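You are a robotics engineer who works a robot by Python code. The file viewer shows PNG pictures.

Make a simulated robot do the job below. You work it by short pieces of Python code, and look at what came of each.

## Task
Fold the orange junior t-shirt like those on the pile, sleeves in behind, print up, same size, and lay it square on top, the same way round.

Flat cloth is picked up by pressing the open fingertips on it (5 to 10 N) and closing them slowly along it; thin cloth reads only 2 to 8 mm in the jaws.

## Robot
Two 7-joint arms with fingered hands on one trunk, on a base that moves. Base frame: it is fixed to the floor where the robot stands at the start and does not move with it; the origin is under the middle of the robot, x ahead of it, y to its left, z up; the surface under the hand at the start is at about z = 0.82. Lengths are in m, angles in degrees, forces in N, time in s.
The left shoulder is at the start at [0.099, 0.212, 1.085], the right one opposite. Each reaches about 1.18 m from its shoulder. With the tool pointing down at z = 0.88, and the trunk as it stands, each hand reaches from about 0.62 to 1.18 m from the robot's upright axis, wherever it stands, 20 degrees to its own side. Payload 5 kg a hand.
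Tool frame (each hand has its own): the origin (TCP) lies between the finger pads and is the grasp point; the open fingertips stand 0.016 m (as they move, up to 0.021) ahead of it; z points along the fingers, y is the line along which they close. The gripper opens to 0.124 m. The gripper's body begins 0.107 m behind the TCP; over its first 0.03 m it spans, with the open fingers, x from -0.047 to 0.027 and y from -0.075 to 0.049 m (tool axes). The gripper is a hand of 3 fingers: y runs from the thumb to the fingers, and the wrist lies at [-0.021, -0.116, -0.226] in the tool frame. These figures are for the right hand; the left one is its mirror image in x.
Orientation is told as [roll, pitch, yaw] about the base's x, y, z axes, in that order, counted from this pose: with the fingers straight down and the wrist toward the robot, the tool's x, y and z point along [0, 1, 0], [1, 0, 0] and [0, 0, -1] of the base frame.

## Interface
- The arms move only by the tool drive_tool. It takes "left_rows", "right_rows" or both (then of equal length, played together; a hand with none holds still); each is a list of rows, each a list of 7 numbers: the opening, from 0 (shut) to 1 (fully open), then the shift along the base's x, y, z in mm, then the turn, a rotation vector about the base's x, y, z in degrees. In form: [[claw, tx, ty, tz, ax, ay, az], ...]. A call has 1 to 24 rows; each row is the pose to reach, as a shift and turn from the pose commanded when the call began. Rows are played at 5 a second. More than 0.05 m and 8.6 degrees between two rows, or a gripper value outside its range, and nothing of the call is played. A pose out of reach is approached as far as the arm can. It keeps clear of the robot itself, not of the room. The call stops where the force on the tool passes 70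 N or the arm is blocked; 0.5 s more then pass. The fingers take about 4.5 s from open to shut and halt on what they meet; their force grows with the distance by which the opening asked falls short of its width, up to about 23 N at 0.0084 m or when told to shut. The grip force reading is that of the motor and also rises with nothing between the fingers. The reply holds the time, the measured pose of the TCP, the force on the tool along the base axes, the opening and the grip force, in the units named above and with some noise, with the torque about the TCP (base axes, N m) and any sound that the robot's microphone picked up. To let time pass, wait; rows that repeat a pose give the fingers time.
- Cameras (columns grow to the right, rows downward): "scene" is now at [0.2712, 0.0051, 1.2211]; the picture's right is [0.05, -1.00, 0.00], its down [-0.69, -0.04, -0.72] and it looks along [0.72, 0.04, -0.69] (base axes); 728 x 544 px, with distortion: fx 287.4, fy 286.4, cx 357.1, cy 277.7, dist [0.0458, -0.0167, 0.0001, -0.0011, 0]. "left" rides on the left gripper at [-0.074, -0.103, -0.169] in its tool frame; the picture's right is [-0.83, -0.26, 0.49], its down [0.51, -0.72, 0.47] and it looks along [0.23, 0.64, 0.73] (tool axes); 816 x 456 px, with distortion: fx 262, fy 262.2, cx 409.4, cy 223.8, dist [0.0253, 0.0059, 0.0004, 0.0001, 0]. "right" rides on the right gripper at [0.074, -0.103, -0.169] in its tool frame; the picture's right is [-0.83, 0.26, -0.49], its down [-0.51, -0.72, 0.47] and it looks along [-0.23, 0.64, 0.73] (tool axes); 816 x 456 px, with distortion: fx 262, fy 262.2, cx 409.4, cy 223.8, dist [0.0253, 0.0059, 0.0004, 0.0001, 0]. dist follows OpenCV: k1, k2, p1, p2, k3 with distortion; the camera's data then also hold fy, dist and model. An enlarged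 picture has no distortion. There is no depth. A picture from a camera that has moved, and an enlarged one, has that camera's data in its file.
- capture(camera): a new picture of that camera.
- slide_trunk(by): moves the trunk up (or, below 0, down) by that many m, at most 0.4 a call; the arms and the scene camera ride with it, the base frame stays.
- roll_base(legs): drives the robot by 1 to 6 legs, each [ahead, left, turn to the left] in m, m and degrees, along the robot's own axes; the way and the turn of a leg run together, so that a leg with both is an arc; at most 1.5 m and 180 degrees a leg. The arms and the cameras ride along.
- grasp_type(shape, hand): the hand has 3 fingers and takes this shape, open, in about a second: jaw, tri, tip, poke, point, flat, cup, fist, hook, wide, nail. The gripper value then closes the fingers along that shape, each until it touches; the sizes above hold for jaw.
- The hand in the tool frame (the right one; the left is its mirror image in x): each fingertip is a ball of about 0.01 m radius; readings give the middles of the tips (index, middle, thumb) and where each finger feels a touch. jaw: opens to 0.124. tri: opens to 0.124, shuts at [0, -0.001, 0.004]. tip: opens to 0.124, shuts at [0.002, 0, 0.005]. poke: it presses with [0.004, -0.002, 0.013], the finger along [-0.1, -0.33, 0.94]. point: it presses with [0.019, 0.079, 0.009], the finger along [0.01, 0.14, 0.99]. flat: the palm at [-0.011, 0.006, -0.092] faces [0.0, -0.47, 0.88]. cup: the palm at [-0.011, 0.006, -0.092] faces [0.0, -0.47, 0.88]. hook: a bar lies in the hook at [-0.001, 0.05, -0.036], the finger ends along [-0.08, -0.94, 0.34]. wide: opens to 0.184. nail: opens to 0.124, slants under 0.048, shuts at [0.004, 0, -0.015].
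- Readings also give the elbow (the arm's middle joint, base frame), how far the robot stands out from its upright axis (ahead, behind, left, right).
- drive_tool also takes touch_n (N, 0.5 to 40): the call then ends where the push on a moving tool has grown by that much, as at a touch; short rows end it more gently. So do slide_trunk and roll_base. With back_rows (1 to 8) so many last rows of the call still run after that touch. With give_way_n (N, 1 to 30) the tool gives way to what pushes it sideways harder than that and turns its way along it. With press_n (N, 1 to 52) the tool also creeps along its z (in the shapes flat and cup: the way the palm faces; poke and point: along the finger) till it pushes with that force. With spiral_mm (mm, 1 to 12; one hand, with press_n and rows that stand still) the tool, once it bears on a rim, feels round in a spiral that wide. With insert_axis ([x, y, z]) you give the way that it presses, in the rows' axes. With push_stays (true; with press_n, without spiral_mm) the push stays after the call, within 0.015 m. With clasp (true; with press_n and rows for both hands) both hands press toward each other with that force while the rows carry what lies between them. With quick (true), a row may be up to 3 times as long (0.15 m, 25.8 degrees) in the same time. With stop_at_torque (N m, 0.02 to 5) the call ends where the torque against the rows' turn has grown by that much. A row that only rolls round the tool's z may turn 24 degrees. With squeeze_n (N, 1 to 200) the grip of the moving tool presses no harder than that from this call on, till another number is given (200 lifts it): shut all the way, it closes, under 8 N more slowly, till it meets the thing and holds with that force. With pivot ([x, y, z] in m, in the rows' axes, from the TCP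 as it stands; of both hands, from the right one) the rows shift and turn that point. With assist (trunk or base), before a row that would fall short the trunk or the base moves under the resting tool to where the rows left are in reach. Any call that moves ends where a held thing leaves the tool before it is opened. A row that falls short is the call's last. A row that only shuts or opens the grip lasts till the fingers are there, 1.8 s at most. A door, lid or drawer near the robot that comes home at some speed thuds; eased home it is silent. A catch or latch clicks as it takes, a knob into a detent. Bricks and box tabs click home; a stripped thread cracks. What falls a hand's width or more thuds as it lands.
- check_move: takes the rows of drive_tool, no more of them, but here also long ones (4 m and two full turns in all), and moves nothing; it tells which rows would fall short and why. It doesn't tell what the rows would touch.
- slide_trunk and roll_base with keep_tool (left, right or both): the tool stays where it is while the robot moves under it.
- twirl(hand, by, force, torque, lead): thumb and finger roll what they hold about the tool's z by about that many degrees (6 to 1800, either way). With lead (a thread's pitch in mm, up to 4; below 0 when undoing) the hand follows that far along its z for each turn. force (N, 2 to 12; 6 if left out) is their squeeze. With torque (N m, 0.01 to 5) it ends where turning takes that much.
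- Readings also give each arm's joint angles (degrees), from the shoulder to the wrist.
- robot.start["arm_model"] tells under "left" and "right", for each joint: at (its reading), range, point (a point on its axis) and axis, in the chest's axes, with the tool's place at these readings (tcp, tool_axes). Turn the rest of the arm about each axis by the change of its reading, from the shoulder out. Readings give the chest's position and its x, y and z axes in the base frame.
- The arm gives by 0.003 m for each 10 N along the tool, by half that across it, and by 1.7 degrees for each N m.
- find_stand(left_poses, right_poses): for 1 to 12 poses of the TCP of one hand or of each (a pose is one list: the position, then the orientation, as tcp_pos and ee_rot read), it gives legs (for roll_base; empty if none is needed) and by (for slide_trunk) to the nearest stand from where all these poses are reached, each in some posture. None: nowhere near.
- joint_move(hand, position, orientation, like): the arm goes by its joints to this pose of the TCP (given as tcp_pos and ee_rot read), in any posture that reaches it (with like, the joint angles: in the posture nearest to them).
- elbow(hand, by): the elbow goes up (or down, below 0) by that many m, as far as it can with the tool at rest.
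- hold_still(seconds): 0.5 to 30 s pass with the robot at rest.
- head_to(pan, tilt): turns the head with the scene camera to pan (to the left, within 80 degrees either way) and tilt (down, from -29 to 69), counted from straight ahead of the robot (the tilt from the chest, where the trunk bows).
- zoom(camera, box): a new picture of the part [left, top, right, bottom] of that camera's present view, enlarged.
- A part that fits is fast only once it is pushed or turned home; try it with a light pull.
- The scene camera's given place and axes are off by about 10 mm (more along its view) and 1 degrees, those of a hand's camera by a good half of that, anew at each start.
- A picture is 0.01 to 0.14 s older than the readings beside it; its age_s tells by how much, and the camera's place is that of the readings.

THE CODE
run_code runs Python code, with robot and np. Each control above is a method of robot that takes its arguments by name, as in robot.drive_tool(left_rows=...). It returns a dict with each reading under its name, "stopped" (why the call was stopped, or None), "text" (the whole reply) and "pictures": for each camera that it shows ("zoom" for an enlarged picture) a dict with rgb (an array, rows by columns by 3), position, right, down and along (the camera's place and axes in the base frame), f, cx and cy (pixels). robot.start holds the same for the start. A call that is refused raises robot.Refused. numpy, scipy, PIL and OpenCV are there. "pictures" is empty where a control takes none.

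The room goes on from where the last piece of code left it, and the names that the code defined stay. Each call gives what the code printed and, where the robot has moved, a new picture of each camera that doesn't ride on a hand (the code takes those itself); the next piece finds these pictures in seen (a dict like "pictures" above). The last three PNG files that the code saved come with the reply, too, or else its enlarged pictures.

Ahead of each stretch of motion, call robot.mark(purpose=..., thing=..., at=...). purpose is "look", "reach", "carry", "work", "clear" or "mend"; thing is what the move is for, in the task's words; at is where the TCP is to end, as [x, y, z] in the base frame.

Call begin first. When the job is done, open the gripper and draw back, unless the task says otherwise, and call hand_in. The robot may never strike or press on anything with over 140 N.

Request:
begin()

```text
The code runs in /workdir/runs/start0.
time: 0.0
left_tcp_pos: [0.7454, 0.2867, 1.0464]
left_ee_rot: [0.0, 0.2, -0.3]
left_contact_force: [0.0, 0.0, 0.0]
left_ft_torque: [0.0, 0.0, 0.0]
left_gripper_width: 0.1239
left_grasp_force: 0.0
left_shape: jaw
left_fingertips: [[-0.0089, 0.0712, 0.0046], [0.0166, 0.071, 0.0049], [0.0004, -0.0726, 0.0021]]
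left_joint angles: [112.6, 56.3, -47.9, 112.5, 65.5, -96.7, 44.5]
left_elbow: [0.3839, 0.595, 1.0411]
right_tcp_pos: [0.6682, -0.1839, 1.0516]
right_ee_rot: [0.1, -0.2, -0.2]
right_contact_force: [0.0, 0.0, 0.0]
right_ft_torque: [0.0, 0.0, 0.0]
right_gripper_width: 0.1237
right_grasp_force: 0.1
right_shape: jaw
right_fingertips: [[0.0088, 0.0715, 0.0033], [-0.0163, 0.0719, 0.0045], [-0.0002, -0.0721, 0.0017]]
right_joint angles: [127.2, 55.0, -63.9, 124.8, -109.1, 97.3, -115.9]
right_elbow: [0.3999, -0.585, 1.106]
trunk travel left (down, up): [-0.274, 0.29]
robot x, y, heading: [0.0049, 0.0026, 0.0]
stands out: [0.84, 0.3, 0.69, 0.67]
chest position: [0.0833, -0.0, 1.0968]
chest axes: [[0.8067, 0.0, -0.5909], [0.0, 1.0, 0.0], [0.5909, 0.0, 0.8067]]
head pan, tilt: [3.1, 43.9]
at 0 s; pictures: scene
```

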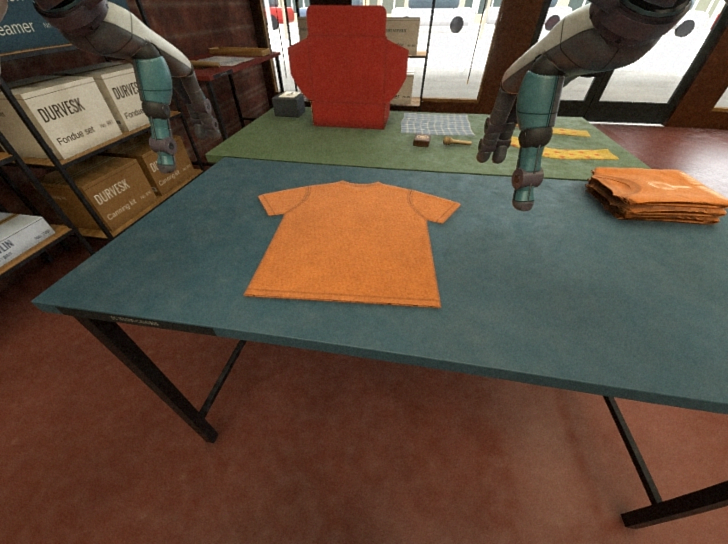

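```python
import pickle
from PIL import Image
print({k:(v if k not in('pictures','arm_model','text') else '...') for k,v in robot.start.items()})
p=robot.start['pictures']['scene']
print({k:v for k,v in p.items() if k!='rgb'})
z1=robot.zoom(camera='scene',box=[220,150,490,330])
z2=robot.zoom(camera='scene',box=[568,140,728,260])
print({k:v for k,v in z2['pictures']['zoom'].items() if k!='rgb'})
print(robot.start['arm_model'])
```

```text
{'stopped': None, 'text': '...', 'time': 0.0, 'left_tcp_pos': [0.7454, 0.2867, 1.0464], 'left_ee_rot': [0.0, 0.2, -0.3], 'left_contact_force': [0.0, 0.0, 0.0], 'left_ft_torque': [0.0, 0.0, 0.0], 'left_gripper_width': 0.1239, 'left_grasp_force': 0.0, 'left_shape': 'jaw', 'left_fingertips': [[-0.0089, 0.0712, 0.0046], [0.0166, 0.071, 0.0049], [0.0004, -0.0726, 0.0021]], 'left_joint angles': [112.6, 56.3, -47.9, 112.5, 65.5, -96.7, 44.5], 'left_elbow': [0.3839, 0.595, 1.0411], 'right_tcp_pos': [0.6682, -0.1839, 1.0516], 'right_ee_rot': [0.1, -0.2, -0.2], 'right_contact_force': [0.0, 0.0, 0.0], 'right_ft_torque': [0.0, 0.0, 0.0], 'right_gripper_width': 0.1237, 'right_grasp_force': 0.1, 'right_shape': 'jaw', 'right_fingertips': [[0.0088, 0.0715, 0.0033], [-0.0163, 0.0719, 0.0045], [-0.0002, -0.0721, 0.0017]], 'right_joint angles': [127.2, 55.0, -63.9, 124.8, -109.1, 97.3, -115.9], 'right_elbow': [0.3999, -0.585, 1.106], 'trunk travel left (down, up)': [-0.274, 0.29], 'robot x, y, heading': [0.0049, 0.0026, 0.0], 'stands out': [0.84, 0.3, 0.69, 0.67], 'chest position': [0.0833, -0.0, 1.0968], 'chest axes': [[0.8067, 0.0, -0.5909], [0.0, 1.0, 0.0], [0.5909, 0.0, 0.8067]], 'head pan, tilt': [3.1, 43.9], 'pictures': '...', 'arm_model': '...'}
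{'position': array([0.2712, 0.0051, 1.2211]), 'right': array([ 0.0549, -0.9985,  0.    ]), 'down': array([-0.6924, -0.0381, -0.7205]), 'along': array([ 0.7194,  0.0396, -0.6935]), 'f': 287.4, 'cx': 357.1, 'cy': 277.7, 'fy': 286.4, 'dist': array([ 0.0458, -0.0167,  0.0001, -0.0011,  0.    ]), 'model': 'radial', 'age_s': 0.101}
{'position': array([0.2712, 0.0051, 1.2211]), 'right': array([ 0.0549, -0.9985,  0.    ]), 'down': array([-0.6924, -0.0381, -0.7205]), 'along': array([ 0.7194,  0.0396, -0.6935]), 'f': 1324.5, 'cx': -946.3, 'cy': 622.5, 'age_s': 0.101}
{'left': {'at': [112.62, 56.33, -47.87, 112.53, 65.5, -96.73, 44.52], 'range': [[-66.0, 170.0], [-23.0, 147.0], [-147.0, 147.0], [2.0, 144.0], [-164.0, 164.0], [-115.0, 115.0], [-172.0, 172.0]], 'point': [[0.02, 0.1279, 0.0], [0.02, 0.2117, 0.0], [0.0934, 0.3312, 0.0306], [0.276, 0.5951, 0.1328], [0.3103, 0.5183, 0.2519], [0.3379, 0.3085, 0.465], [0.3905, 0.3084, 0.4489]], 'axis': [[0.0, -1.0, 0.0], [-0.3846, 0.0, 0.9231], [-0.5118, -0.8322, -0.2132], [0.8006, -0.3719, -0.4699], [-0.0919, 0.6986, -0.7096], [-0.2069, -0.7104, -0.6727], [-0.9566, 0.0026, 0.2915]], 'slides': [False, False, False, False, False, False, False], 'tcp': [0.5641, 0.2867, 0.3507], 'tool_axes': [[0.0035, 1.0, 0.0027], [0.8085, -0.0044, 0.5885], [0.5885, 0.0001, -0.8085]]}, 'right': {'at': [127.16, 54.99, -63.92, 124.79, -109.11, 97.32, -115.92], 'range': [[-66.0, 170.0], [-23.0, 147.0], [-147.0, 147.0], [2.0, 144.0], [-164.0, 164.0], [-115.0, 115.0], [-172.0, 172.0]], 'point': [[0.02, -0.128, 0.0], [0.02, -0.2117, 0.0], [0.0856, -0.3293, 0.0497], [0.2503, -0.585, 0.1943], [0.2707, -0.4728, 0.2851], [0.2714, -0.2054, 0.4218], [0.3241, -0.2054, 0.4061]], 'axis': [[0.0, -1.0, 0.0], [0.604, 0.0, -0.797], [0.4573, -0.819, 0.3466], [-0.8295, -0.2523,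 0.4983], [0.0025, 0.8905, 0.455], [-0.2561, 0.4404, -0.8605], [0.9585, 0.0, -0.2852]], 'slides': [False, False, False, False, False, False, False], 'tcp': [0.4985, -0.1839, 0.3091], 'tool_axes': [[0.001, 1.0, 0.0035], [0.8046, -0.0029, 0.5938], [0.5938, 0.0022, -0.8046]]}}
at 0 s; pictures: 002_zoom.png, 003_zoom.png
```

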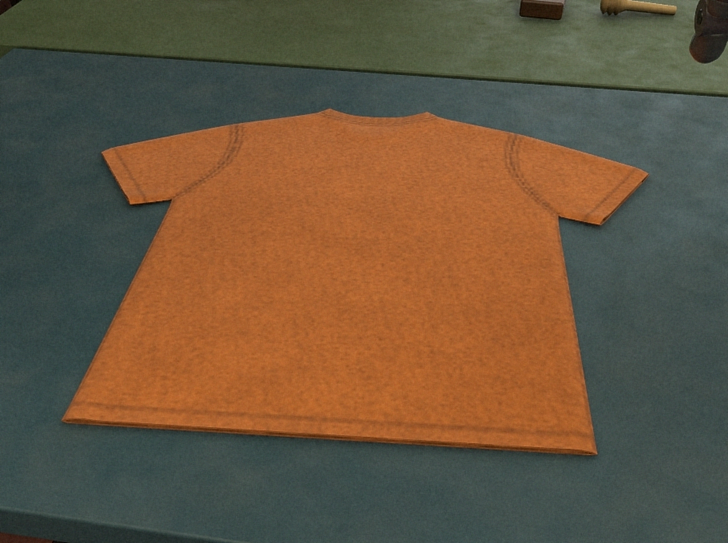

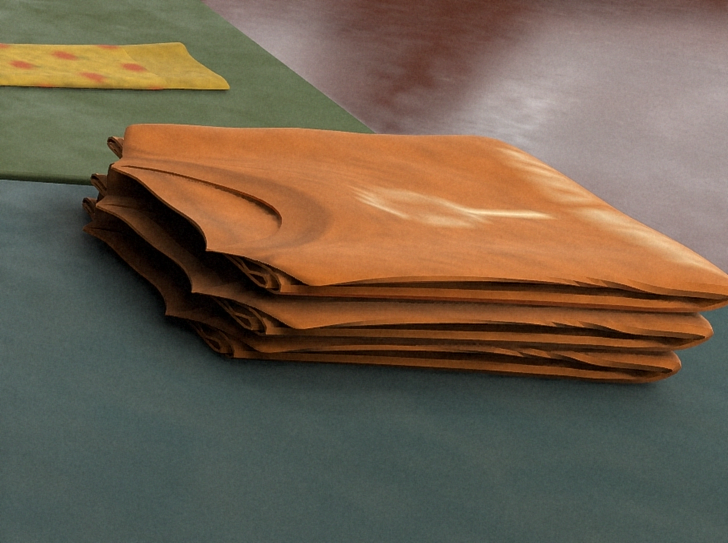

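```python
import cv2
def ray(p,u,v):
    if 'dist' in p and p['dist'] is not None and np.any(p['dist']):
        K=np.array([[p['f'],0,p['cx']],[0,p.get('fy',p['f']),p['cy']],[0,0,1]],float)
        x,y=cv2.undistortPoints(np.array([[[u,v]]],float),K,np.array(p['dist'],float))[0,0]
    else:
        x=(u-p['cx'])/p['f']; y=(v-p['cy'])/p.get('fy',p['f'])
    d=np.array(p['along'])+x*np.array(p['right'])+y*np.array(p['down'])
    return d/np.linalg.norm(d)
def hit(p,u,v,z=0.82):
    d=ray(p,u,v); o=np.array(p['position']); return o+d*(z-o[2])/d[2]
def proj(p,P):
    P=np.atleast_2d(P)-np.array(p['position'])
    c=np.stack([P@np.array(p['right']),P@np.array(p['down']),P@np.array(p['along'])],1)
    x=c[:,0]/c[:,2]; y=c[:,1]/c[:,2]
    if 'dist' in p and p['dist'] is not None and np.any(p['dist']):
        k1,k2,p1,p2,k3=p['dist']; r2=x*x+y*y; rad=1+k1*r2+k2*r2**2+k3*r2**3
        x,y=x*rad+2*p1*x*y+p2*(r2+2*x*x), y*rad+p1*(r2+2*y*y)+2*p2*x*y
    return np.stack([p['f']*x+p['cx'],p.get('fy',p['f'])*y+p['cy']],1)
def ortho(p,x0,x1,y0,y1,z=0.82,res=0.001,name=None,grid=0.05):
    # up = +x, left = +y
    xs=np.arange(x1,x0,-res); ys=np.arange(y1,y0,-res)
    X,Y=np.meshgrid(xs,ys,indexing='ij')
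    P=np.stack([X.ravel(),Y.ravel(),np.full(X.size,z)],1)
    uv=proj(p,P).reshape(X.shape+(2,)).astype(np.float32)
    behind=((P-np.array(p['position']))@np.array(p['along'])<0.03).reshape(X.shape)
    uv[behind]=-10
    im=cv2.remap(np.ascontiguousarray(p['rgb']),uv[...,0],uv[...,1],cv2.INTER_CUBIC)
    if grid:
        for gx in np.arange(np.ceil(x0/grid)*grid,x1,grid):
            r=int(round((x1-gx)/res)); ov=im.copy(); cv2.line(ov,(0,r),(im.shape[1],r),(255,255,255),1); im=cv2.addWeighted(ov,.25,im,.75,0); cv2.putText(im,'%.2f'%gx,(2,r-2),0,0.4,(255,255,0),1)
        for gy in np.arange(np.ceil(y0/grid)*grid,y1,grid):
            c=int(round((y1-gy)/res)); ov=im.copy(); cv2.line(ov,(c,0),(c,im.shape[0]),(255,255,255),1); im=cv2.addWeighted(ov,.25,im,.75,0); cv2.putText(im,'%.2f'%gy,(c+2,12),0,0.4,(255,255,0),1)
    if name: Image.fromarray(im).save(name)
    return im
S0=robot.start['pictures']['scene']; Z1=z1['pictures']['zoom']; Z2=z2['pictures']['zoom']
cl=robot.capture(camera='left')['pictures']['left']; cr=robot.capture(camera='right')['pictures']['right']
Image.fromarray(cl['rgb']).save('l.png'); Image.fromarray(cr['rgb']).save('r.png')
ortho(S0,0.35,1.15,-0.9,0.7,res=0.0013,name='o.png',grid=0.1)
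for n,(u,v) in dict(hemL=(62,421),hemR=(598,455),pitL=(172,200),pitR=(559,217),cuffLlo=(130,205),cuffLhi=(101,152),cuffRlo=(601,225),cuffRhi=(649,174),shL=(237,124),shR=(512,133),neckL=(329,109),neckR=(428,112)).items():
    print(n,hit(Z1,u,v).round(3))
print({k:v for k,v in cl.items() if k!='rgb'});print({k:v for k,v in cr.items() if k!='rgb'})
```

```text
hemL [0.628 0.238 0.82 ]
hemR [ 0.617 -0.129  0.82 ]
pitL [0.916 0.23  0.82 ]
pitR [ 0.906 -0.137  0.82 ]
cuffLlo [0.905 0.267 0.82 ]
cuffLhi [1.005 0.326 0.82 ]
cuffRlo [ 0.895 -0.174  0.82 ]
cuffRhi [ 0.991 -0.237  0.82 ]
shL [1.075 0.195 0.82 ]
shR [ 1.071 -0.106  0.82 ]
neckL [1.117 0.097 0.82 ]
neckR [ 1.116 -0.015  0.82 ]
{'position': array([0.6417, 0.2135, 1.2145]), 'right': array([-0.2672, -0.8292, -0.4909]), 'down': array([-0.7197,  0.5105, -0.4706]), 'along': array([ 0.6408,  0.2275, -0.7332]), 'f': 262.0, 'cx': 409.4, 'cy': 223.8, 'fy': 262.2, 'dist': array([0.0253, 0.0059, 0.0004, 0.0001, 0.    ]), 'model': 'radial', 'age_s': 0.083}
{'position': array([ 0.5638, -0.1098,  1.2202]), 'right': array([ 0.2565, -0.8316,  0.4927]), 'down': array([-0.7214, -0.5039, -0.4751]), 'along': array([ 0.6434, -0.2336, -0.7291]), 'f': 262.0, 'cx': 409.4, 'cy': 223.8, 'fy': 262.2, 'dist': array([0.0253, 0.0059, 0.0004, 0.0001, 0.    ]), 'model': 'radial', 'age_s': 0.081}
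at 0 s; pictures: l.png, r.png, o.png
```

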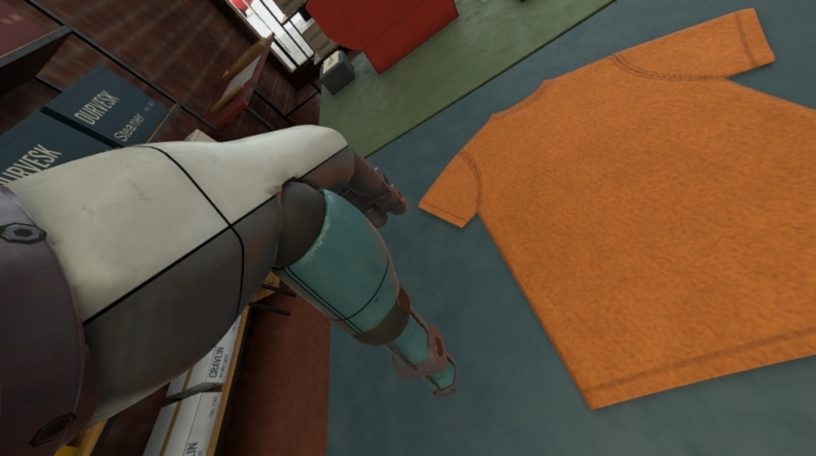

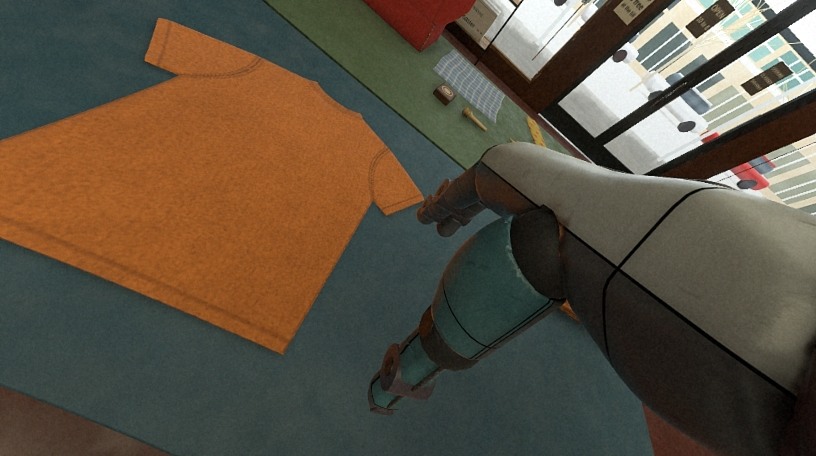

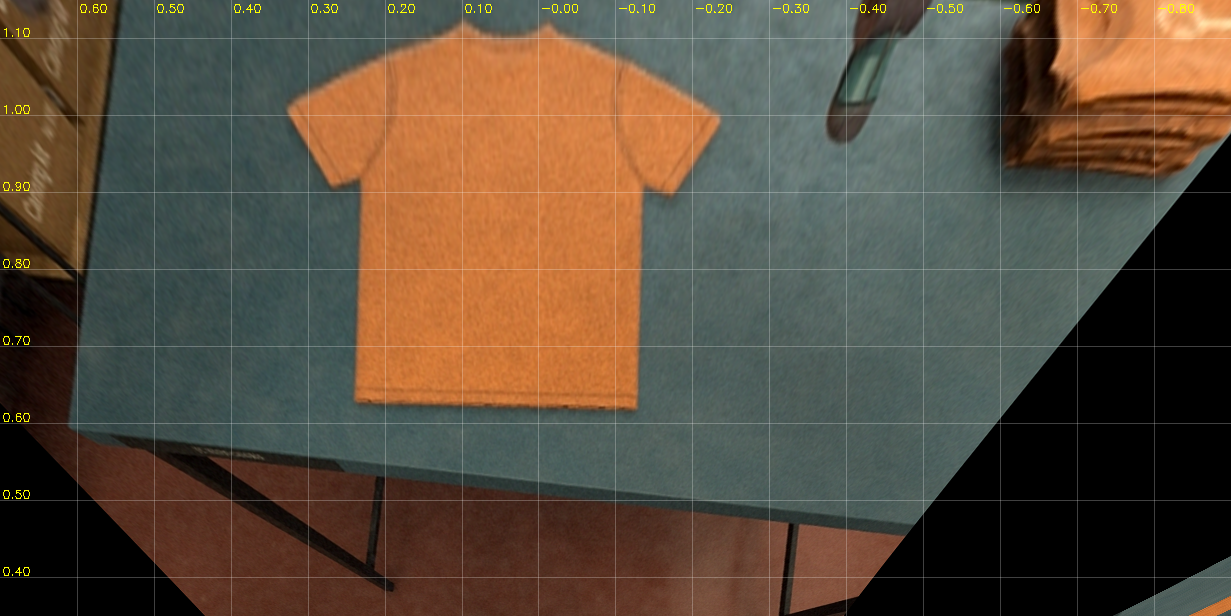

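```python
robot.mark(purpose='look',thing='the pile of folded t-shirts',at=[0.6682,-0.1839,1.0516])
r=robot.head_to(pan=-35,tilt=30)
print(r['text'])
S1=r['pictures']['scene'] if 'scene' in r['pictures'] else robot.capture(camera='scene')['pictures']['scene']
print({k:v for k,v in S1.items() if k!='rgb'})
print(proj(S1,[[0.93,-0.6,0.82],[1.15,-0.9,0.88]]))
```

```text
time: 1.4
left_tcp_pos: [0.7454, 0.2867, 1.0464]
left_ee_rot: [0.0, 0.2, -0.3]
left_contact_force: [0.1, 0.0, 0.0]
left_ft_torque: [0.0, 0.01, 0.0]
left_gripper_width: 0.1239
left_grasp_force: 0.0
left_shape: jaw
left_fingertips: [[-0.0089, 0.0712, 0.0046], [0.0166, 0.071, 0.0049], [0.0004, -0.0726, 0.0021]]
left_joint angles: [112.6, 56.3, -47.9, 112.5, 65.5, -96.7, 44.5]
left_elbow: [0.3839, 0.595, 1.0411]
right_tcp_pos: [0.6682, -0.1839, 1.0516]
right_ee_rot: [0.1, -0.2, -0.2]
right_contact_force: [0.0, 0.0, 0.1]
right_ft_torque: [0.0, 0.0, -0.01]
right_gripper_width: 0.1237
right_grasp_force: 0.0
right_shape: jaw
right_fingertips: [[0.0088, 0.0715, 0.0033], [-0.0163, 0.0719, 0.0045], [-0.0002, -0.0721, 0.0017]]
right_joint angles: [127.2, 55.0, -63.9, 124.8, -109.1, 97.3, -115.9]
right_elbow: [0.3999, -0.585, 1.106]
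trunk travel left (down, up): [-0.274, 0.29]
robot x, y, heading: [0.0049, 0.0026, 0.0]
stands out: [0.84, 0.3, 0.69, 0.67]
chest position: [0.0833, -0.0, 1.0968]
chest axes: [[0.8067, 0.0, -0.5909], [0.0, 1.0, 0.0], [0.5909, 0.0, 0.8067]]
head pan, tilt: [-35.0, 30.0]
{'position': array([ 0.263 , -0.0594,  1.245 ]), 'right': array([-0.5741, -0.8188,  0.    ]), 'down': array([-0.4094,  0.2871, -0.866 ]), 'along': array([ 0.7091, -0.4971, -0.5   ]), 'f': 287.4, 'cx': 357.1, 'cy': 277.7, 'fy': 286.4, 'dist': array([ 0.0458, -0.0167,  0.0001, -0.0011,  0.    ]), 'model': 'radial', 'age_s': 0.108}
[[375.08817237 259.61980403]
 [399.06339924 210.31345414]]
at 1 s; pictures: scene
```

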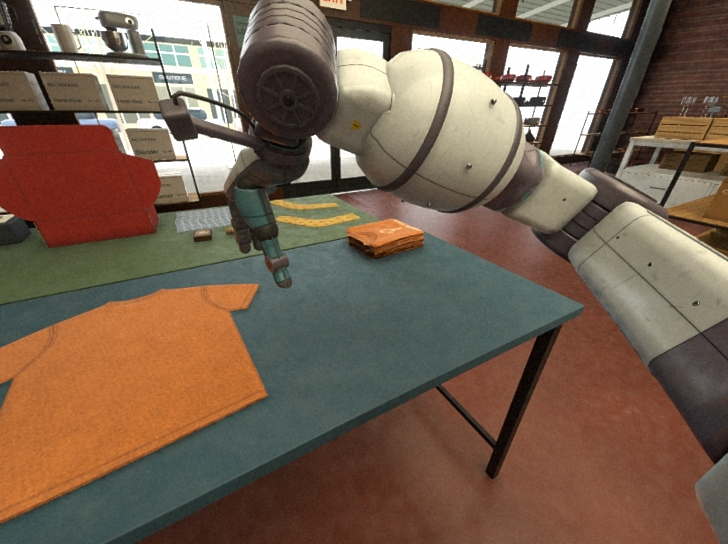

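```python
Z3=robot.zoom(camera='scene',box=[332,198,442,280])['pictures']['zoom']
Image.fromarray(cv2.resize(Z3['rgb'],None,fx=2,fy=2,interpolation=cv2.INTER_CUBIC)).save('z3.png')
Z4=robot.zoom(camera='scene',box=[0,240,300,540])['pictures']['zoom']
Image.fromarray(Z4['rgb']).save('z4.png')
print({k:v for k,v in Z3.items() if k!='rgb'})
```

```text
{'position': array([ 0.263 , -0.0594,  1.245 ]), 'right': array([-0.5741, -0.8188,  0.    ]), 'down': array([-0.4094,  0.2871, -0.866 ]), 'along': array([ 0.7091, -0.4971, -0.5   ]), 'f': 1903.7, 'cx': 166.7, 'cy': 527.5, 'age_s': 0.108}
at 1 s; pictures: z3.png, z4.png
```

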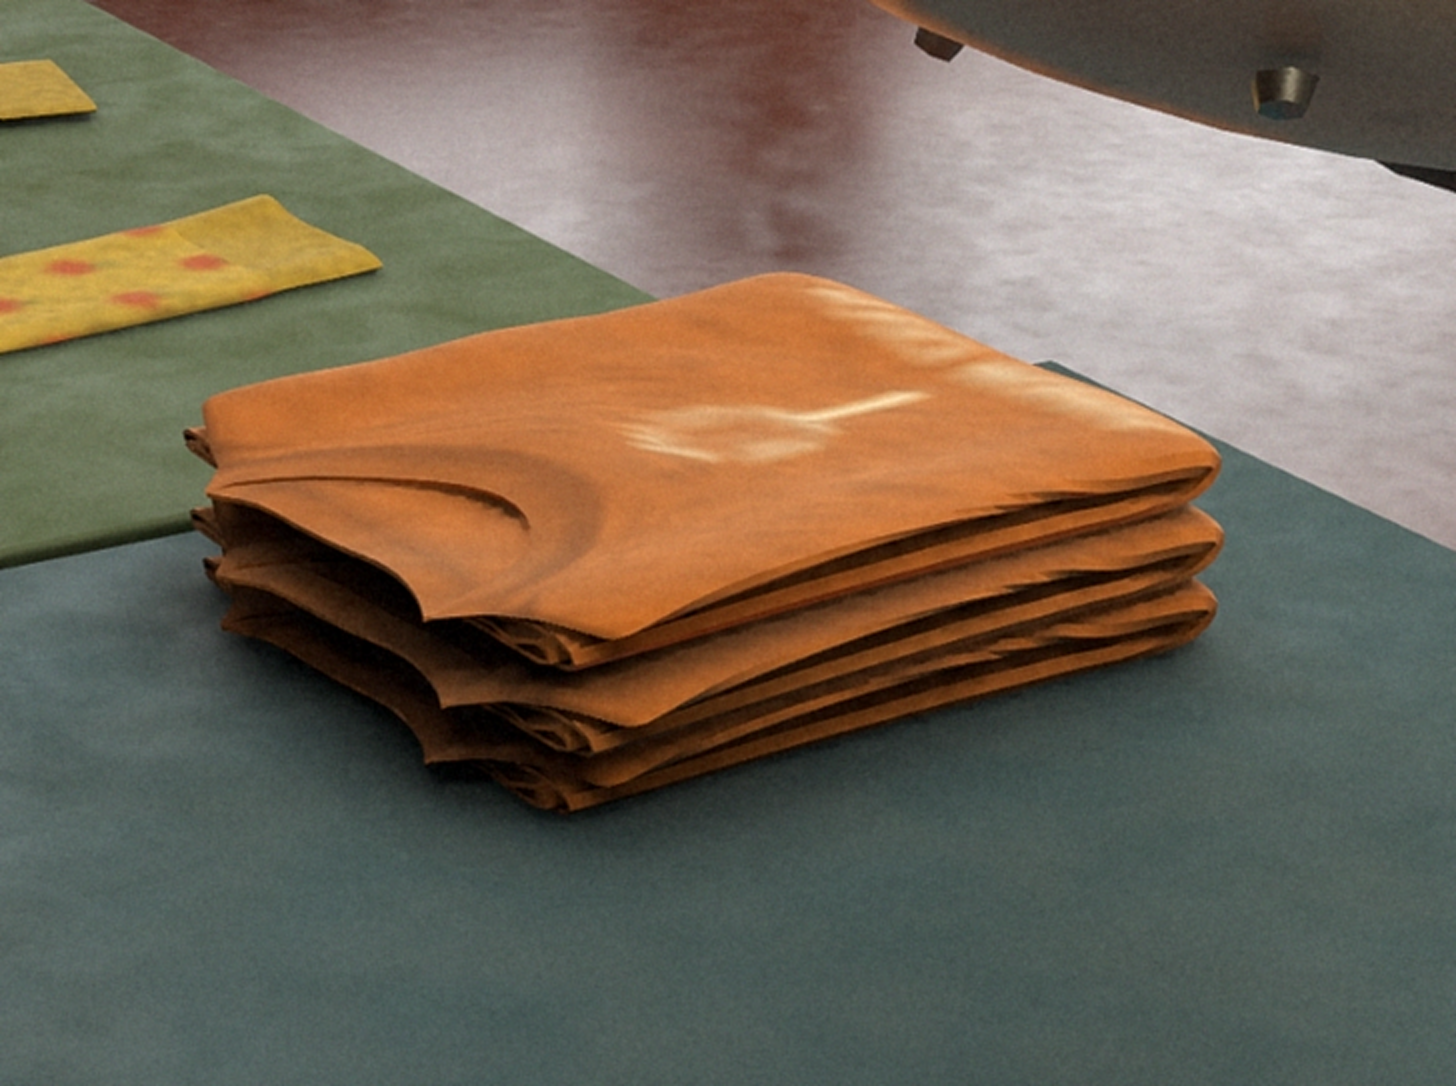

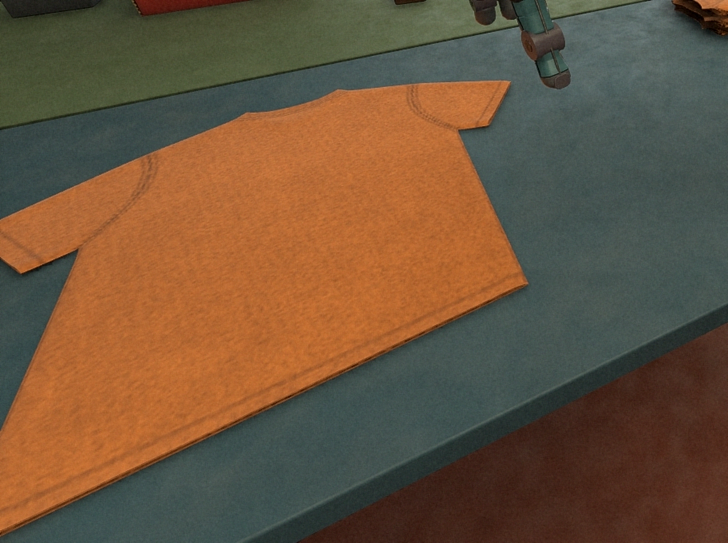

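```python
def tri(obs):
    A=np.zeros((3,3));b=np.zeros(3)
    for p,u,v in obs:
        d=ray(p,u,v);M=np.eye(3)-np.outer(d,d);A+=M;b+=M@np.array(p['position'])
    P=np.linalg.solve(A,b)
    return P,[np.linalg.norm(np.cross(P-np.array(p['position']),ray(p,u,v))).round(4) for p,u,v in obs]
print('bottom')
for n,(u,v),z in [('nl',(568,812),.82),('nr',(1190,648),.82),('tip',(1216,605),.832),('neckN',(425,765),.832),('neckF',(222,630),.832)]:
    print(n,hit(Z3,u/2,v/2,z).round(3))
for z in (0.87,0.88,0.89):
  print(z)
  for n,(u,v) in [('nl',(620,640)),('nr',(1220,462)),('fr',(780,272)),('fl',(205,405)),('neckN',(423,620)),('neckF',(207,492)),('hem',(570,668))]:
    print(' ',n,hit(Z3,u/2,v/2,z).round(3))
print(tri([(Z3,423/2,620/2),(Z2,206,250)]))
print(tri([(Z3,207/2,492/2),(Z2,110,166)]))
print(tri([(Z3,568/2,812/2),(Z2,231,359)]))
print('shirt')
print(tri([(Z1,62,421),(cl,592,409)]))
print(tri([(Z1,598,455),(cr,283,354),(Z4,529,286)]))
print(tri([(Z1,101,152),(cl,418,206),(cr,158,18)]))
print(tri([(Z1,130,205),(cl,463,227),(cr,144,60),(Z4,21,273)]))
print(tri([(Z1,601,225),(cl,774,60),(cr,386,215),(Z4,488,127)]))
print(tri([(Z1,329,109),(cl,492,114),(cr,316,81),(Z4,247,113)]))
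print(tri([(Z1,428,112),(cl,548,79),(cr,360,113),(Z4,339,89)]))
for n,(u,v) in dict(hemR=(529,286),cuffRlo=(488,127),cuffRhi=(511,81),pitR=(458,129),pitL=(79,249),neckL=(247,113),neckR=(339,89)).items(): print(n,hit(Z4,u,v).round(3))
ortho(Z3,0.85,1.2,-0.95,-0.5,z=0.88,res=0.0005,name='o.png')
```

```text
bottom
nl [ 0.932 -0.6    0.82 ]
nr [ 0.914 -0.802  0.82 ]
tip [ 0.912 -0.808  0.832]
neckN [ 0.954 -0.572  0.832]
neckF [ 1.053 -0.577  0.832]
0.87
  nl [ 0.92  -0.605  0.87 ]
  nr [ 0.919 -0.812  0.87 ]
  fr [ 1.109 -0.819  0.87 ]
  fl [ 1.113 -0.612  0.87 ]
  neckN [ 0.957 -0.573  0.87 ]
  neckF [ 1.058 -0.576  0.87 ]
  hem [ 0.914 -0.585  0.87 ]
0.88
  nl [ 0.902 -0.59   0.88 ]
  nr [ 0.902 -0.792  0.88 ]
  fr [ 1.086 -0.799  0.88 ]
  fl [ 1.09  -0.597  0.88 ]
  neckN [ 0.939 -0.559  0.88 ]
  neckF [ 1.037 -0.562  0.88 ]
  hem [ 0.897 -0.571  0.88 ]
0.89
  nl [ 0.885 -0.576  0.89 ]
  nr [ 0.884 -0.772  0.89 ]
  fr [ 1.064 -0.779  0.89 ]
  fl [ 1.068 -0.582  0.89 ]
  neckN [ 0.92  -0.546  0.89 ]
  neckF [ 1.016 -0.548  0.89 ]
  hem [ 0.879 -0.557  0.89 ]
(array([ 0.90888532, -0.5373124 ,  0.89587009]), [np.float64(0.0002), np.float64(0.0002)])
(array([ 1.02269804, -0.55281165,  0.88694819]), [np.float64(0.0002), np.float64(0.0002)])
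(array([ 0.87729117, -0.55657307,  0.85383241]), [np.float64(0.0007), np.float64(0.0007)])
shirt
(array([0.62711321, 0.2262925 , 0.82607288]), [np.float64(0.0097), np.float64(0.0097)])
(array([ 0.62162377, -0.13124621,  0.8149575 ]), [np.float64(0.0007), np.float64(0.0072), np.float64(0.0066)])
(array([1.00071423, 0.3114284 , 0.83213307]), [np.float64(0.0135), np.float64(0.0104), np.float64(0.0067)])
(array([0.8995677 , 0.25541588, 0.83291604]), [np.float64(0.0111), np.float64(0.0134), np.float64(0.0086), np.float64(0.0085)])
(array([ 0.88726846, -0.17531679,  0.83136604]), [np.float64(0.0066), np.float64(0.0078), np.float64(0.009), np.float64(0.01)])
(array([1.10856301, 0.08900042, 0.83330067]), [np.float64(0.0106), np.float64(0.0098), np.float64(0.0116), np.float64(0.0091)])
(array([ 1.09351826, -0.02233485,  0.84011737]), [np.float64(0.0114), np.float64(0.0087), np.float64(0.0133), np.float64(0.0093)])
hemR [ 0.618 -0.124  0.82 ]
cuffRlo [ 0.894 -0.169  0.82 ]
cuffRhi [ 0.995 -0.234  0.82 ]
pitR [ 0.913 -0.134  0.82 ]
pitL [0.923 0.234 0.82 ]
neckL [1.123 0.099 0.82 ]
neckR [ 1.121 -0.013  0.82 ]
at 1 s; pictures: o.png
```

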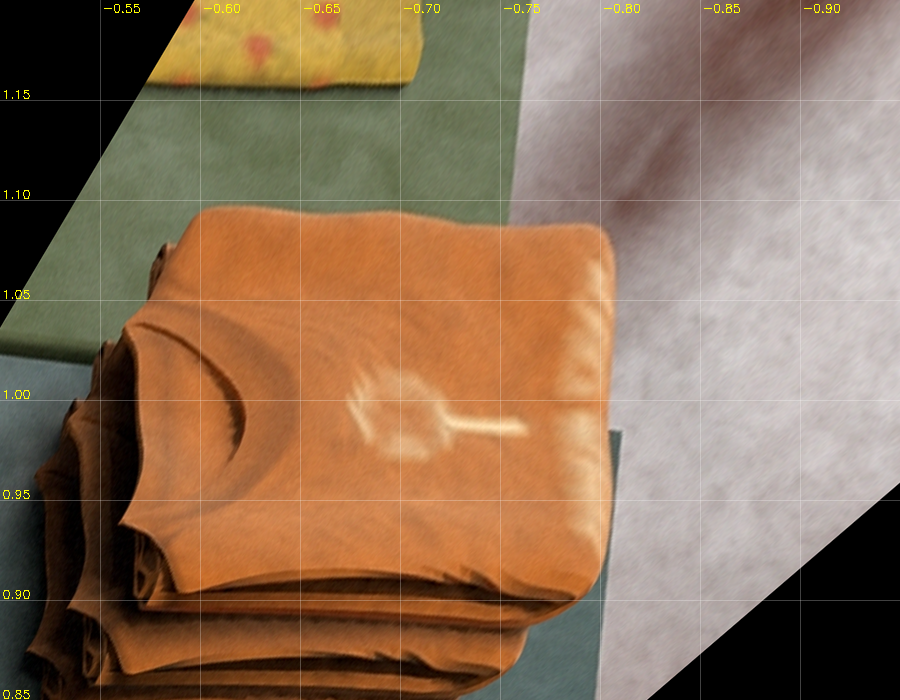

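```python
from scipy.optimize import least_squares
from scipy.spatial.transform import Rotation as Rot
def fix(p,e):
    q=dict(p); R=np.stack([p['right'],p['down'],p['along']],1).astype(float)
    U,_,Vt=np.linalg.svd(R);R=U@Vt
    q['position']=np.array(p['position'])+R@e[3:]
    R2=R@Rot.from_rotvec(e[:3]).as_matrix()
    q['right'],q['down'],q['along']=R2.T
    return q
ZL=robot.zoom(camera='left',box=[400,0,816,420])['pictures']['zoom']
ZR=robot.zoom(camera='right',box=[100,0,460,370])['pictures']['zoom']
Image.fromarray(ZL['rgb']).save('zl.png');Image.fromarray(ZR['rgb']).save('zr.png')
ZH=robot.zoom(camera='scene',box=[205,190,325,300])['pictures']['zoom']
im=ZH['rgb'].copy()
R0=np.array([[0,1,0],[1,0,0],[0,0,-1]],float).T
def Rtool(rpy): return Rot.from_euler('xyz',rpy,degrees=True).as_matrix()@R0
def tips(r,h): return np.array(r[h+'_tcp_pos'])+np.array(r[h+'_fingertips'])@Rtool(r[h+'_ee_rot']).T
for P in tips(r,'right'):
    uv=proj(ZH,P)[0]; rad=0.01*ZH['f']/((P-ZH['position'])@ZH['along']); cv2.circle(im,tuple(int(a) for a in uv),int(rad),(0,255,0),1); print(uv,rad)
Image.fromarray(im).save('zh.png')
print(ZL['rgb'].shape,ZR['rgb'].shape)
```

```text
[299.42811927 264.75886615] 28.7460974456678
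[369.94100425 251.64302215] 27.991075992212743
[492.77552632 421.99860095] 35.87678665782797
(453, 816, 3) (453, 816, 3)
at 1 s; pictures: zl.png, zr.png, zh.png
```

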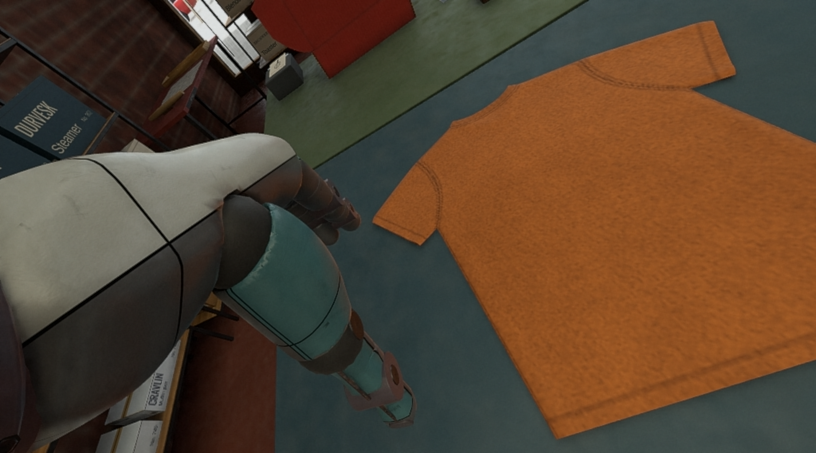

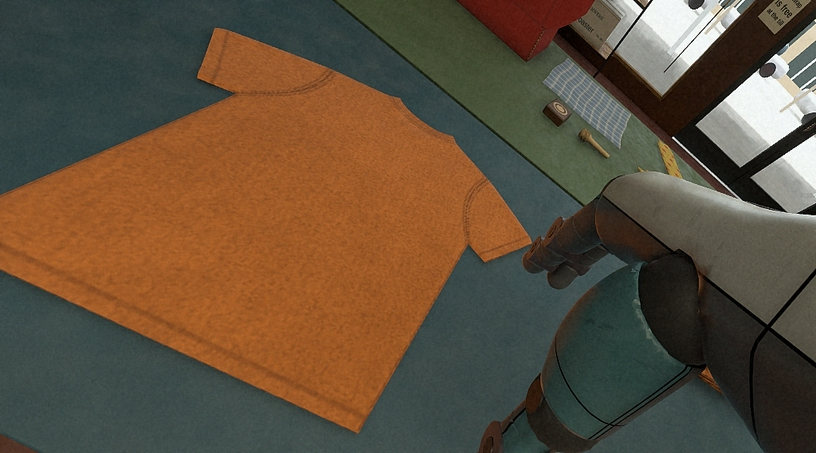

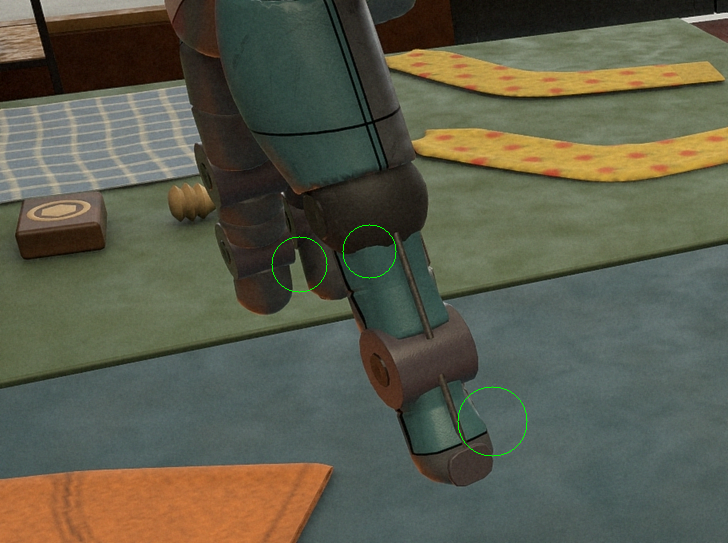

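```python
obs={
'hemL':[('s',Z1,62,421),('l',ZL,559,438)],
'hemR':[('s',Z1,598,455),('s',Z4,529,286),('r',ZR,359,433)],
'pitL':[('s',Z1,172,200),('s',Z4,79,249),('l',ZL,437,229),('r',ZR,233,94)],
'pitR':[('s',Z1,559,217),('s',Z4,458,129),('l',ZL,692,89),('r',ZR,468,244)],
'cLlo':[('s',Z1,130,205),('s',Z4,21,273),('l',ZL,420,245),('r',ZR,197,78)],
'cLhi':[('s',Z1,101,152),('l',ZL,372,221),('r',ZR,215,28)],
'cRlo':[('s',Z1,601,225),('s',Z4,488,127),('l',ZL,736,73),('r',ZR,484,262)],
'cRhi':[('s',Z1,649,174),('s',Z4,511,81),('l',ZL,713,20),('r',ZR,532,243)],
'nL':[('s',Z1,329,109),('s',Z4,247,113),('l',ZL,452,122),('r',ZR,399,98)],
'nR':[('s',Z1,428,112),('s',Z4,339,89),('l',ZL,510,85),('r',ZR,453,136)],
}
names=list(obs)
tr=tips(r,'right'); tl=tips(r,'left')
known=[('s',ZH,263,287,tr[0]),('s',ZH,330,272,tr[1]),('s',ZH,452,451,tr[2]),('s',S0,523,202,tr[2]),('s',S0,484,155,tr[0]),('s',S0,166,162,tl[2]),
       ('r',cr,382,400,tr[2]),('l',cl,445,383,tl[2])]
def res(x):
    E=dict(s=x[:6],l=x[6:12],r=x[12:18]); z=x[18]; out=[]
    for i,n in enumerate(names):
        P=np.array([x[19+2*i],x[20+2*i],z])
        for c,p,u,v in obs[n]:
            q=fix(p,E[c]); out+=list(np.cross(P-q['position'],ray(q,u,v))/0.002)
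    for c,p,u,v,P in known:
        q=fix(p,E[c]); out+=list(np.cross(P-q['position'],ray(q,u,v))/0.004)
    out+=list(x[:3]/np.radians(0.8))+list(x[3:6]/0.008)
    for k in (6,12): out+=list(x[k:k+3]/np.radians(0.5))+list(x[k+3:k+6]/0.005)
    out.append((z-0.823)/0.006)
    return np.array(out)
x0=np.r_[np.zeros(18),0.823,np.concatenate([hit(obs[n][0][1],*obs[n][0][2:])[:2] for n in names])]
sol=least_squares(res,x0); x=sol.x
E=dict(scene=x[:6],left=x[6:12],right=x[12:18])
for k in E: print(k,np.degrees(E[k][:3]).round(2),(E[k][3:]*1000).round(1))
print('z',x[18],'rms',np.sqrt(np.mean(sol.fun**2)))
PT={n:x[19+2*i:21+2*i] for i,n in enumerate(names)}
for n in names: print(n,PT[n].round(4))
print('w',np.linalg.norm(PT['hemL']-PT['hemR']),np.linalg.norm(PT['pitL']-PT['pitR']),'len',np.linalg.norm((PT['nL']+PT['nR']-PT['hemL']-PT['hemR'])/2),'neck',np.linalg.norm(PT['nL']-PT['nR']))
Z3f=fix(Z3,E['scene']); zt=x[18]-0.003
for n,(u,v),z in [('nl',(568,812),zt),('nr',(1190,648),zt),('tip',(1216,605),zt+.012),('neckN',(425,765),zt+.012),('neckF',(222,630),zt+.012)]:
    print(n,hit(Z3f,u/2,v/2,z).round(3))
for z in (zt+.05,zt+.06):
  for n,(u,v) in [('nl',(620,640)),('nr',(1220,462)),('fr',(780,272)),('fl',(205,405)),('neckN',(423,620)),('neckF',(207,492)),('hem',(570,668))]:
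    print(' ',n,hit(Z3f,u/2,v/2,z).round(3))
S1f=fix(S1,E['scene']);S0f=fix(S0,E['scene'])
print('table',hit(S1f,584,307,zt),hit(Z3f,525,181,zt),hit(S0f,31,301,zt),hit(S0f,222,157,zt))
```

```text
scene [0.5  0.28 0.24] [ 8.5 -1.5  4.8]
left [-0.04 -0.34 -0.04] [-5.7  0.9  1.7]
right [-0.48  0.06 -0.09] [-1.1 -3.2  7.3]
z 0.8240051850772004 rms 0.41144935007829325
hemL [0.6346 0.2248]
hemR [ 0.6213 -0.1384]
pitL [0.9251 0.2176]
pitR [ 0.9135 -0.1494]
cLlo [0.9152 0.2549]
cLhi [1.0165 0.3134]
cRlo [ 0.8992 -0.1853]
cRhi [ 0.9964 -0.2506]
nL [1.1302 0.0841]
nR [ 1.1264 -0.0304]
w 0.3634407922645162 0.367210882130384 len 0.5006521634652227 neck 0.11457390437308211
nl [ 0.939 -0.623  0.821]
nr [ 0.921 -0.829  0.821]
tip [ 0.919 -0.835  0.833]
neckN [ 0.963 -0.595  0.833]
neckF [ 1.064 -0.601  0.833]
  nl [ 0.928 -0.628  0.871]
  nr [ 0.928 -0.84   0.871]
  fr [ 1.123 -0.852  0.871]
  fl [ 1.127 -0.639  0.871]
  neckN [ 0.966 -0.596  0.871]
  neckF [ 1.07  -0.601  0.871]
  hem [ 0.922 -0.608  0.871]
  nl [ 0.91  -0.613  0.881]
  nr [ 0.91  -0.819  0.881]
  fr [ 1.1   -0.831  0.881]
  fl [ 1.104 -0.623  0.881]
  neckN [ 0.947 -0.582  0.881]
  neckF [ 1.049 -0.587  0.881]
  hem [ 0.904 -0.593  0.881]
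table [ 0.42302412 -0.87495622  0.82100519] [ 1.11450939 -0.96643301  0.82100519] [0.60672269 0.59940747 0.82100519] [1.29467095 0.52313499 0.82100519]
at 1 s; pictures: none, as the robot has not moved
```

```python
for n,(u,v),z in [('hemF0',(207,565),.828),('hemN0',(560,803),.826),('hemF1',(193,515),.848),('hemN1',(580,742),.846),('hemF2',(186,435),.868),('hemN2',(565,657),.866)]:
    print(n,hit(Z3f,u/2,v/2,z).round(3))
H0=(PT['hemL']+PT['hemR'])/2; N0=(PT['nL']+PT['nR'])/2
A=(N0-H0)/np.linalg.norm(N0-H0); B=np.array([-A[1],A[0]]); ang0=np.degrees(np.arctan2(A[1],A[0]))
def W(s,t,z): return np.r_[H0+s*A+t*B,z]
def ST(P): d=np.asarray(P)[...,:2]-H0; return np.stack([d@A,d@B],-1)
for n in names: print(n,ST(PT[n]).round(3))
def RR(yaw=0,roll=0,pitch=0):
    # yaw about the tool's own axis first, then lean about the shirt's long axis (roll) and cross axis (pitch)
    return (Rot.from_euler('z',ang0,degrees=True)*Rot.from_euler('y',pitch,degrees=True)*Rot.from_euler('x',roll,degrees=True)*Rot.from_euler('z',yaw,degrees=True))
last=r
def cur(h): return np.array(last[h+'_tcp_pos']),Rot.from_euler('xyz',last[h+'_ee_rot'],degrees=True)
def rows(h,wps,base=None):
    p0,r0=base if base else cur(h)
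    return [[float(np.clip(o,0,1))]+list(map(float,(np.array(p)-p0)*1000))+list(map(float,np.degrees((R*r0.inv()).as_rotvec()))) for p,R,o in wps]
def chk(L=None,R=None):
    k={}
    if L: k['left_rows']=rows('left',L)
    if R: k['right_rows']=rows('right',R)
    c=robot.check_move(**k); print(c['text']); return c
Lw=[(W(.342,.2425,.87),RR(31),.32),(W(.342,.2425,.836),RR(31),.32),(W(.342,.095,.95),RR(0,18),0),(W(.342,-.045,.85),RR(-31,35),0)]
Rw=[(W(.045,.168,.87),RR(0),.32),(W(.045,.168,.836),RR(0),.32),(W(.06,.095,.89),RR(0,18),0),(W(.06,.025,.85),RR(0,35),0)]
c=chk(Lw,Rw); print(c.keys())
Lw2=Lw+[(W(.342,-.1,.93),RR(-31,10),0),(W(.342,-.2425,.836),RR(-31),.32),(W(.342,-.095,.95),RR(0,-18),0),(W(.342,.045,.85),RR(31,-35),0)]
Rw2=Rw+[(W(.06,-.05,.93),RR(0,10),0),(W(.045,-.168,.836),RR(0),.32),(W(.06,-.095,.89),RR(0,-18),0),(W(.06,-.025,.85),RR(0,-35),0)]
c=chk(Lw2,Rw2)
```

```text
hemF0 [ 1.116 -0.631  0.828]
hemN0 [ 0.937 -0.618  0.826]
hemF1 [ 1.108 -0.621  0.848]
hemN1 [ 0.929 -0.617  0.846]
hemF2 [ 1.117 -0.625  0.868]
hemN2 [ 0.936 -0.618  0.866]
hemL [0.001 0.182]
hemR [-0.001 -0.182]
pitL [0.291 0.184]
pitR [ 0.292 -0.183]
cLlo [0.28  0.221]
cLhi [0.38  0.283]
cRlo [ 0.279 -0.22 ]
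cRhi [ 0.378 -0.282]
nL [0.501 0.057]
nR [ 0.501 -0.057]
every row is in reach
left fingertips at the last pose, as now bent (base frame): [[1.024, -0.049, 0.821], [1.037, -0.031, 0.833], [0.908, 0.021, 0.87]]
right fingertips at the last pose, as now bent (base frame): [[0.76, 0.074, 0.852], [0.76, 0.054, 0.837], [0.617, 0.07, 0.848]]
dict_keys(['stopped', 'text', 'every row is in reach', 'left fingertips at the last pose, as now bent (base frame)', 'right fingertips at the last pose, as now bent (base frame)', 'pictures'])
every row is in reach
left fingertips at the last pose, as now bent (base frame): [[1.037, 0.096, 0.83], [1.025, 0.114, 0.817], [0.909, 0.047, 0.87]]
right fingertips at the last pose, as now bent (base frame): [[0.758, 0.019, 0.842], [0.758, -0.002, 0.855], [0.615, 0.017, 0.848]]
at 1 s; pictures: scene
```

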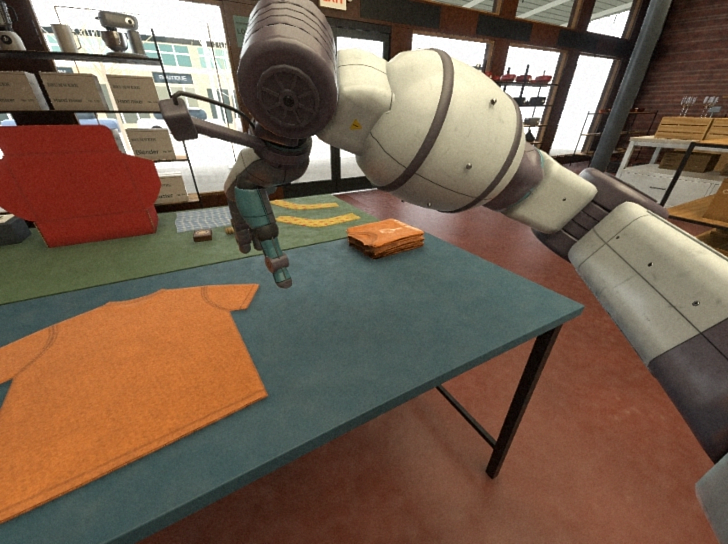

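```python
from scipy.spatial.transform import Slerp
def show(r,keys=('tcp_pos','ee_rot','contact_force','gripper_width','grasp_force','elbow','joint angles')):
    print('t',r['time'],'stopped',r['stopped'])
    for h in('left','right'):
        print(' ',h,*[f"{k}={r.get(h+'_'+k)}" for k in keys],'st',ST(r[h+'_tcp_pos']).round(4))
    ex=[l for l in r['text'].split('\n') if not l.startswith(('left_','right_','time','trunk travel','stands out','chest','head pan','robot x'))]
    if ex: print('  ',ex)
def go(L=None,R=None,base=None,**kw):
    global last
    k={}
    if L: k['left_rows']=rows('left',L,base and base.get('left'))
    if R: k['right_rows']=rows('right',R,base and base.get('right'))
    last=robot.drive_tool(**k,**kw); show(last); return last
def ease(n): u=np.arange(1,n+1)/n; return 0.5*u+0.5*(u*u*(3-2*u))
def bez(h,p1,R1,o1,n,ctrl=None,o0=None,start=None):
    p0,r0=start if start else cur(h); 
    if o0 is None: o0=last[h+'_gripper_width']/0.124
    sl=Slerp([0,1],Rot.concatenate([r0,R1])); out=[]
    c=(p0+p1)/2 if ctrl is None else np.array(ctrl)
    for u in ease(n):
        u=min(u,1.0)
        out.append(((1-u)**2*p0+2*u*(1-u)*c+u*u*np.array(p1),sl(u),o0+(o1-o0)*u))
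    return out
def cap(c): return fix(robot.capture(camera=c)['pictures'][c],E[c])
def zm(c,box): return fix(robot.zoom(camera=c,box=[int(b) for b in box])['pictures']['zoom'],E[c])
def zat(c,P,half):
    p=robot.capture(camera=c)['pictures'][c]; u,v=proj(fix(p,E[c]),P)[0]; Hh,Ww=p['rgb'].shape[:2]
    hw=half; hh=half*Hh/Ww
    u=np.clip(u,hw,Ww-hw); v=np.clip(v,hh,Hh-hh)
    return zm(c,[u-hw,v-hh,u+hw,v+hh])
def sv(p,n): Image.fromarray(p['rgb'] if isinstance(p,dict) else p).save(n)
robot.mark(purpose='look',thing='orange t-shirt',at=[0.6682,-0.1839,1.0516])
last=robot.head_to(pan=3,tilt=38)
pl=W(.342,.2425,.868); pr=W(.045,.167,.868)
robot.mark(purpose='reach',thing='left sleeve and left hem corner of the orange t-shirt',at=pl.tolist())
OP=0.045/0.124
L=bez('left',pl,RR(31),OP,15,ctrl=pl+[-0.03,0,0.13]); R=bez('right',pr,RR(0),OP,15,ctrl=pr+[0,-0.05,0.12])
go(L,R)
cl=cap('left');cr=cap('right');sv(cl,'l.png');sv(cr,'r.png')
print(last['left_fingertips'],last['right_fingertips'])
```

```text
t 6.3 stopped None
  left tcp_pos=[0.9775, 0.275, 0.8676] ee_rot=[0.0, 0.1, 29.2] contact_force=[0.2, -0.2, 0.3] gripper_width=0.0449 grasp_force=0.0 elbow=[0.4981, 0.458, 0.983] joint angles=[109.2, 34.6, -59.6, 76.5, 38.0, -88.5, 60.3] st [0.3418 0.2431]
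  right tcp_pos=[0.6781, 0.2088, 0.868] ee_rot=[-0.1, 0.1, -1.9] contact_force=[-0.1, -0.4, -0.1] gripper_width=0.0464 grasp_force=0.0 elbow=[0.5771, -0.2501, 1.067] joint angles=[123.7, 8.9, -86.5, 105.6, -128.4, 98.1, -85.4] st [0.0447 0.1671]
   ["left joints allow a turn about the tool's z of: [110.0, -50.0]", "right joints allow a turn about the tool's z of: [30.0, -70.0]"]
[[-0.0084, 0.0312, 0.0053], [0.0147, 0.0313, 0.005], [-0.0009, -0.034, 0.0033]] [[0.007, 0.03, 0.0039], [-0.0146, 0.0308, 0.0038], [0.0, -0.0341, 0.0029]]
at 6 s; pictures: scene, l.png, r.png
```

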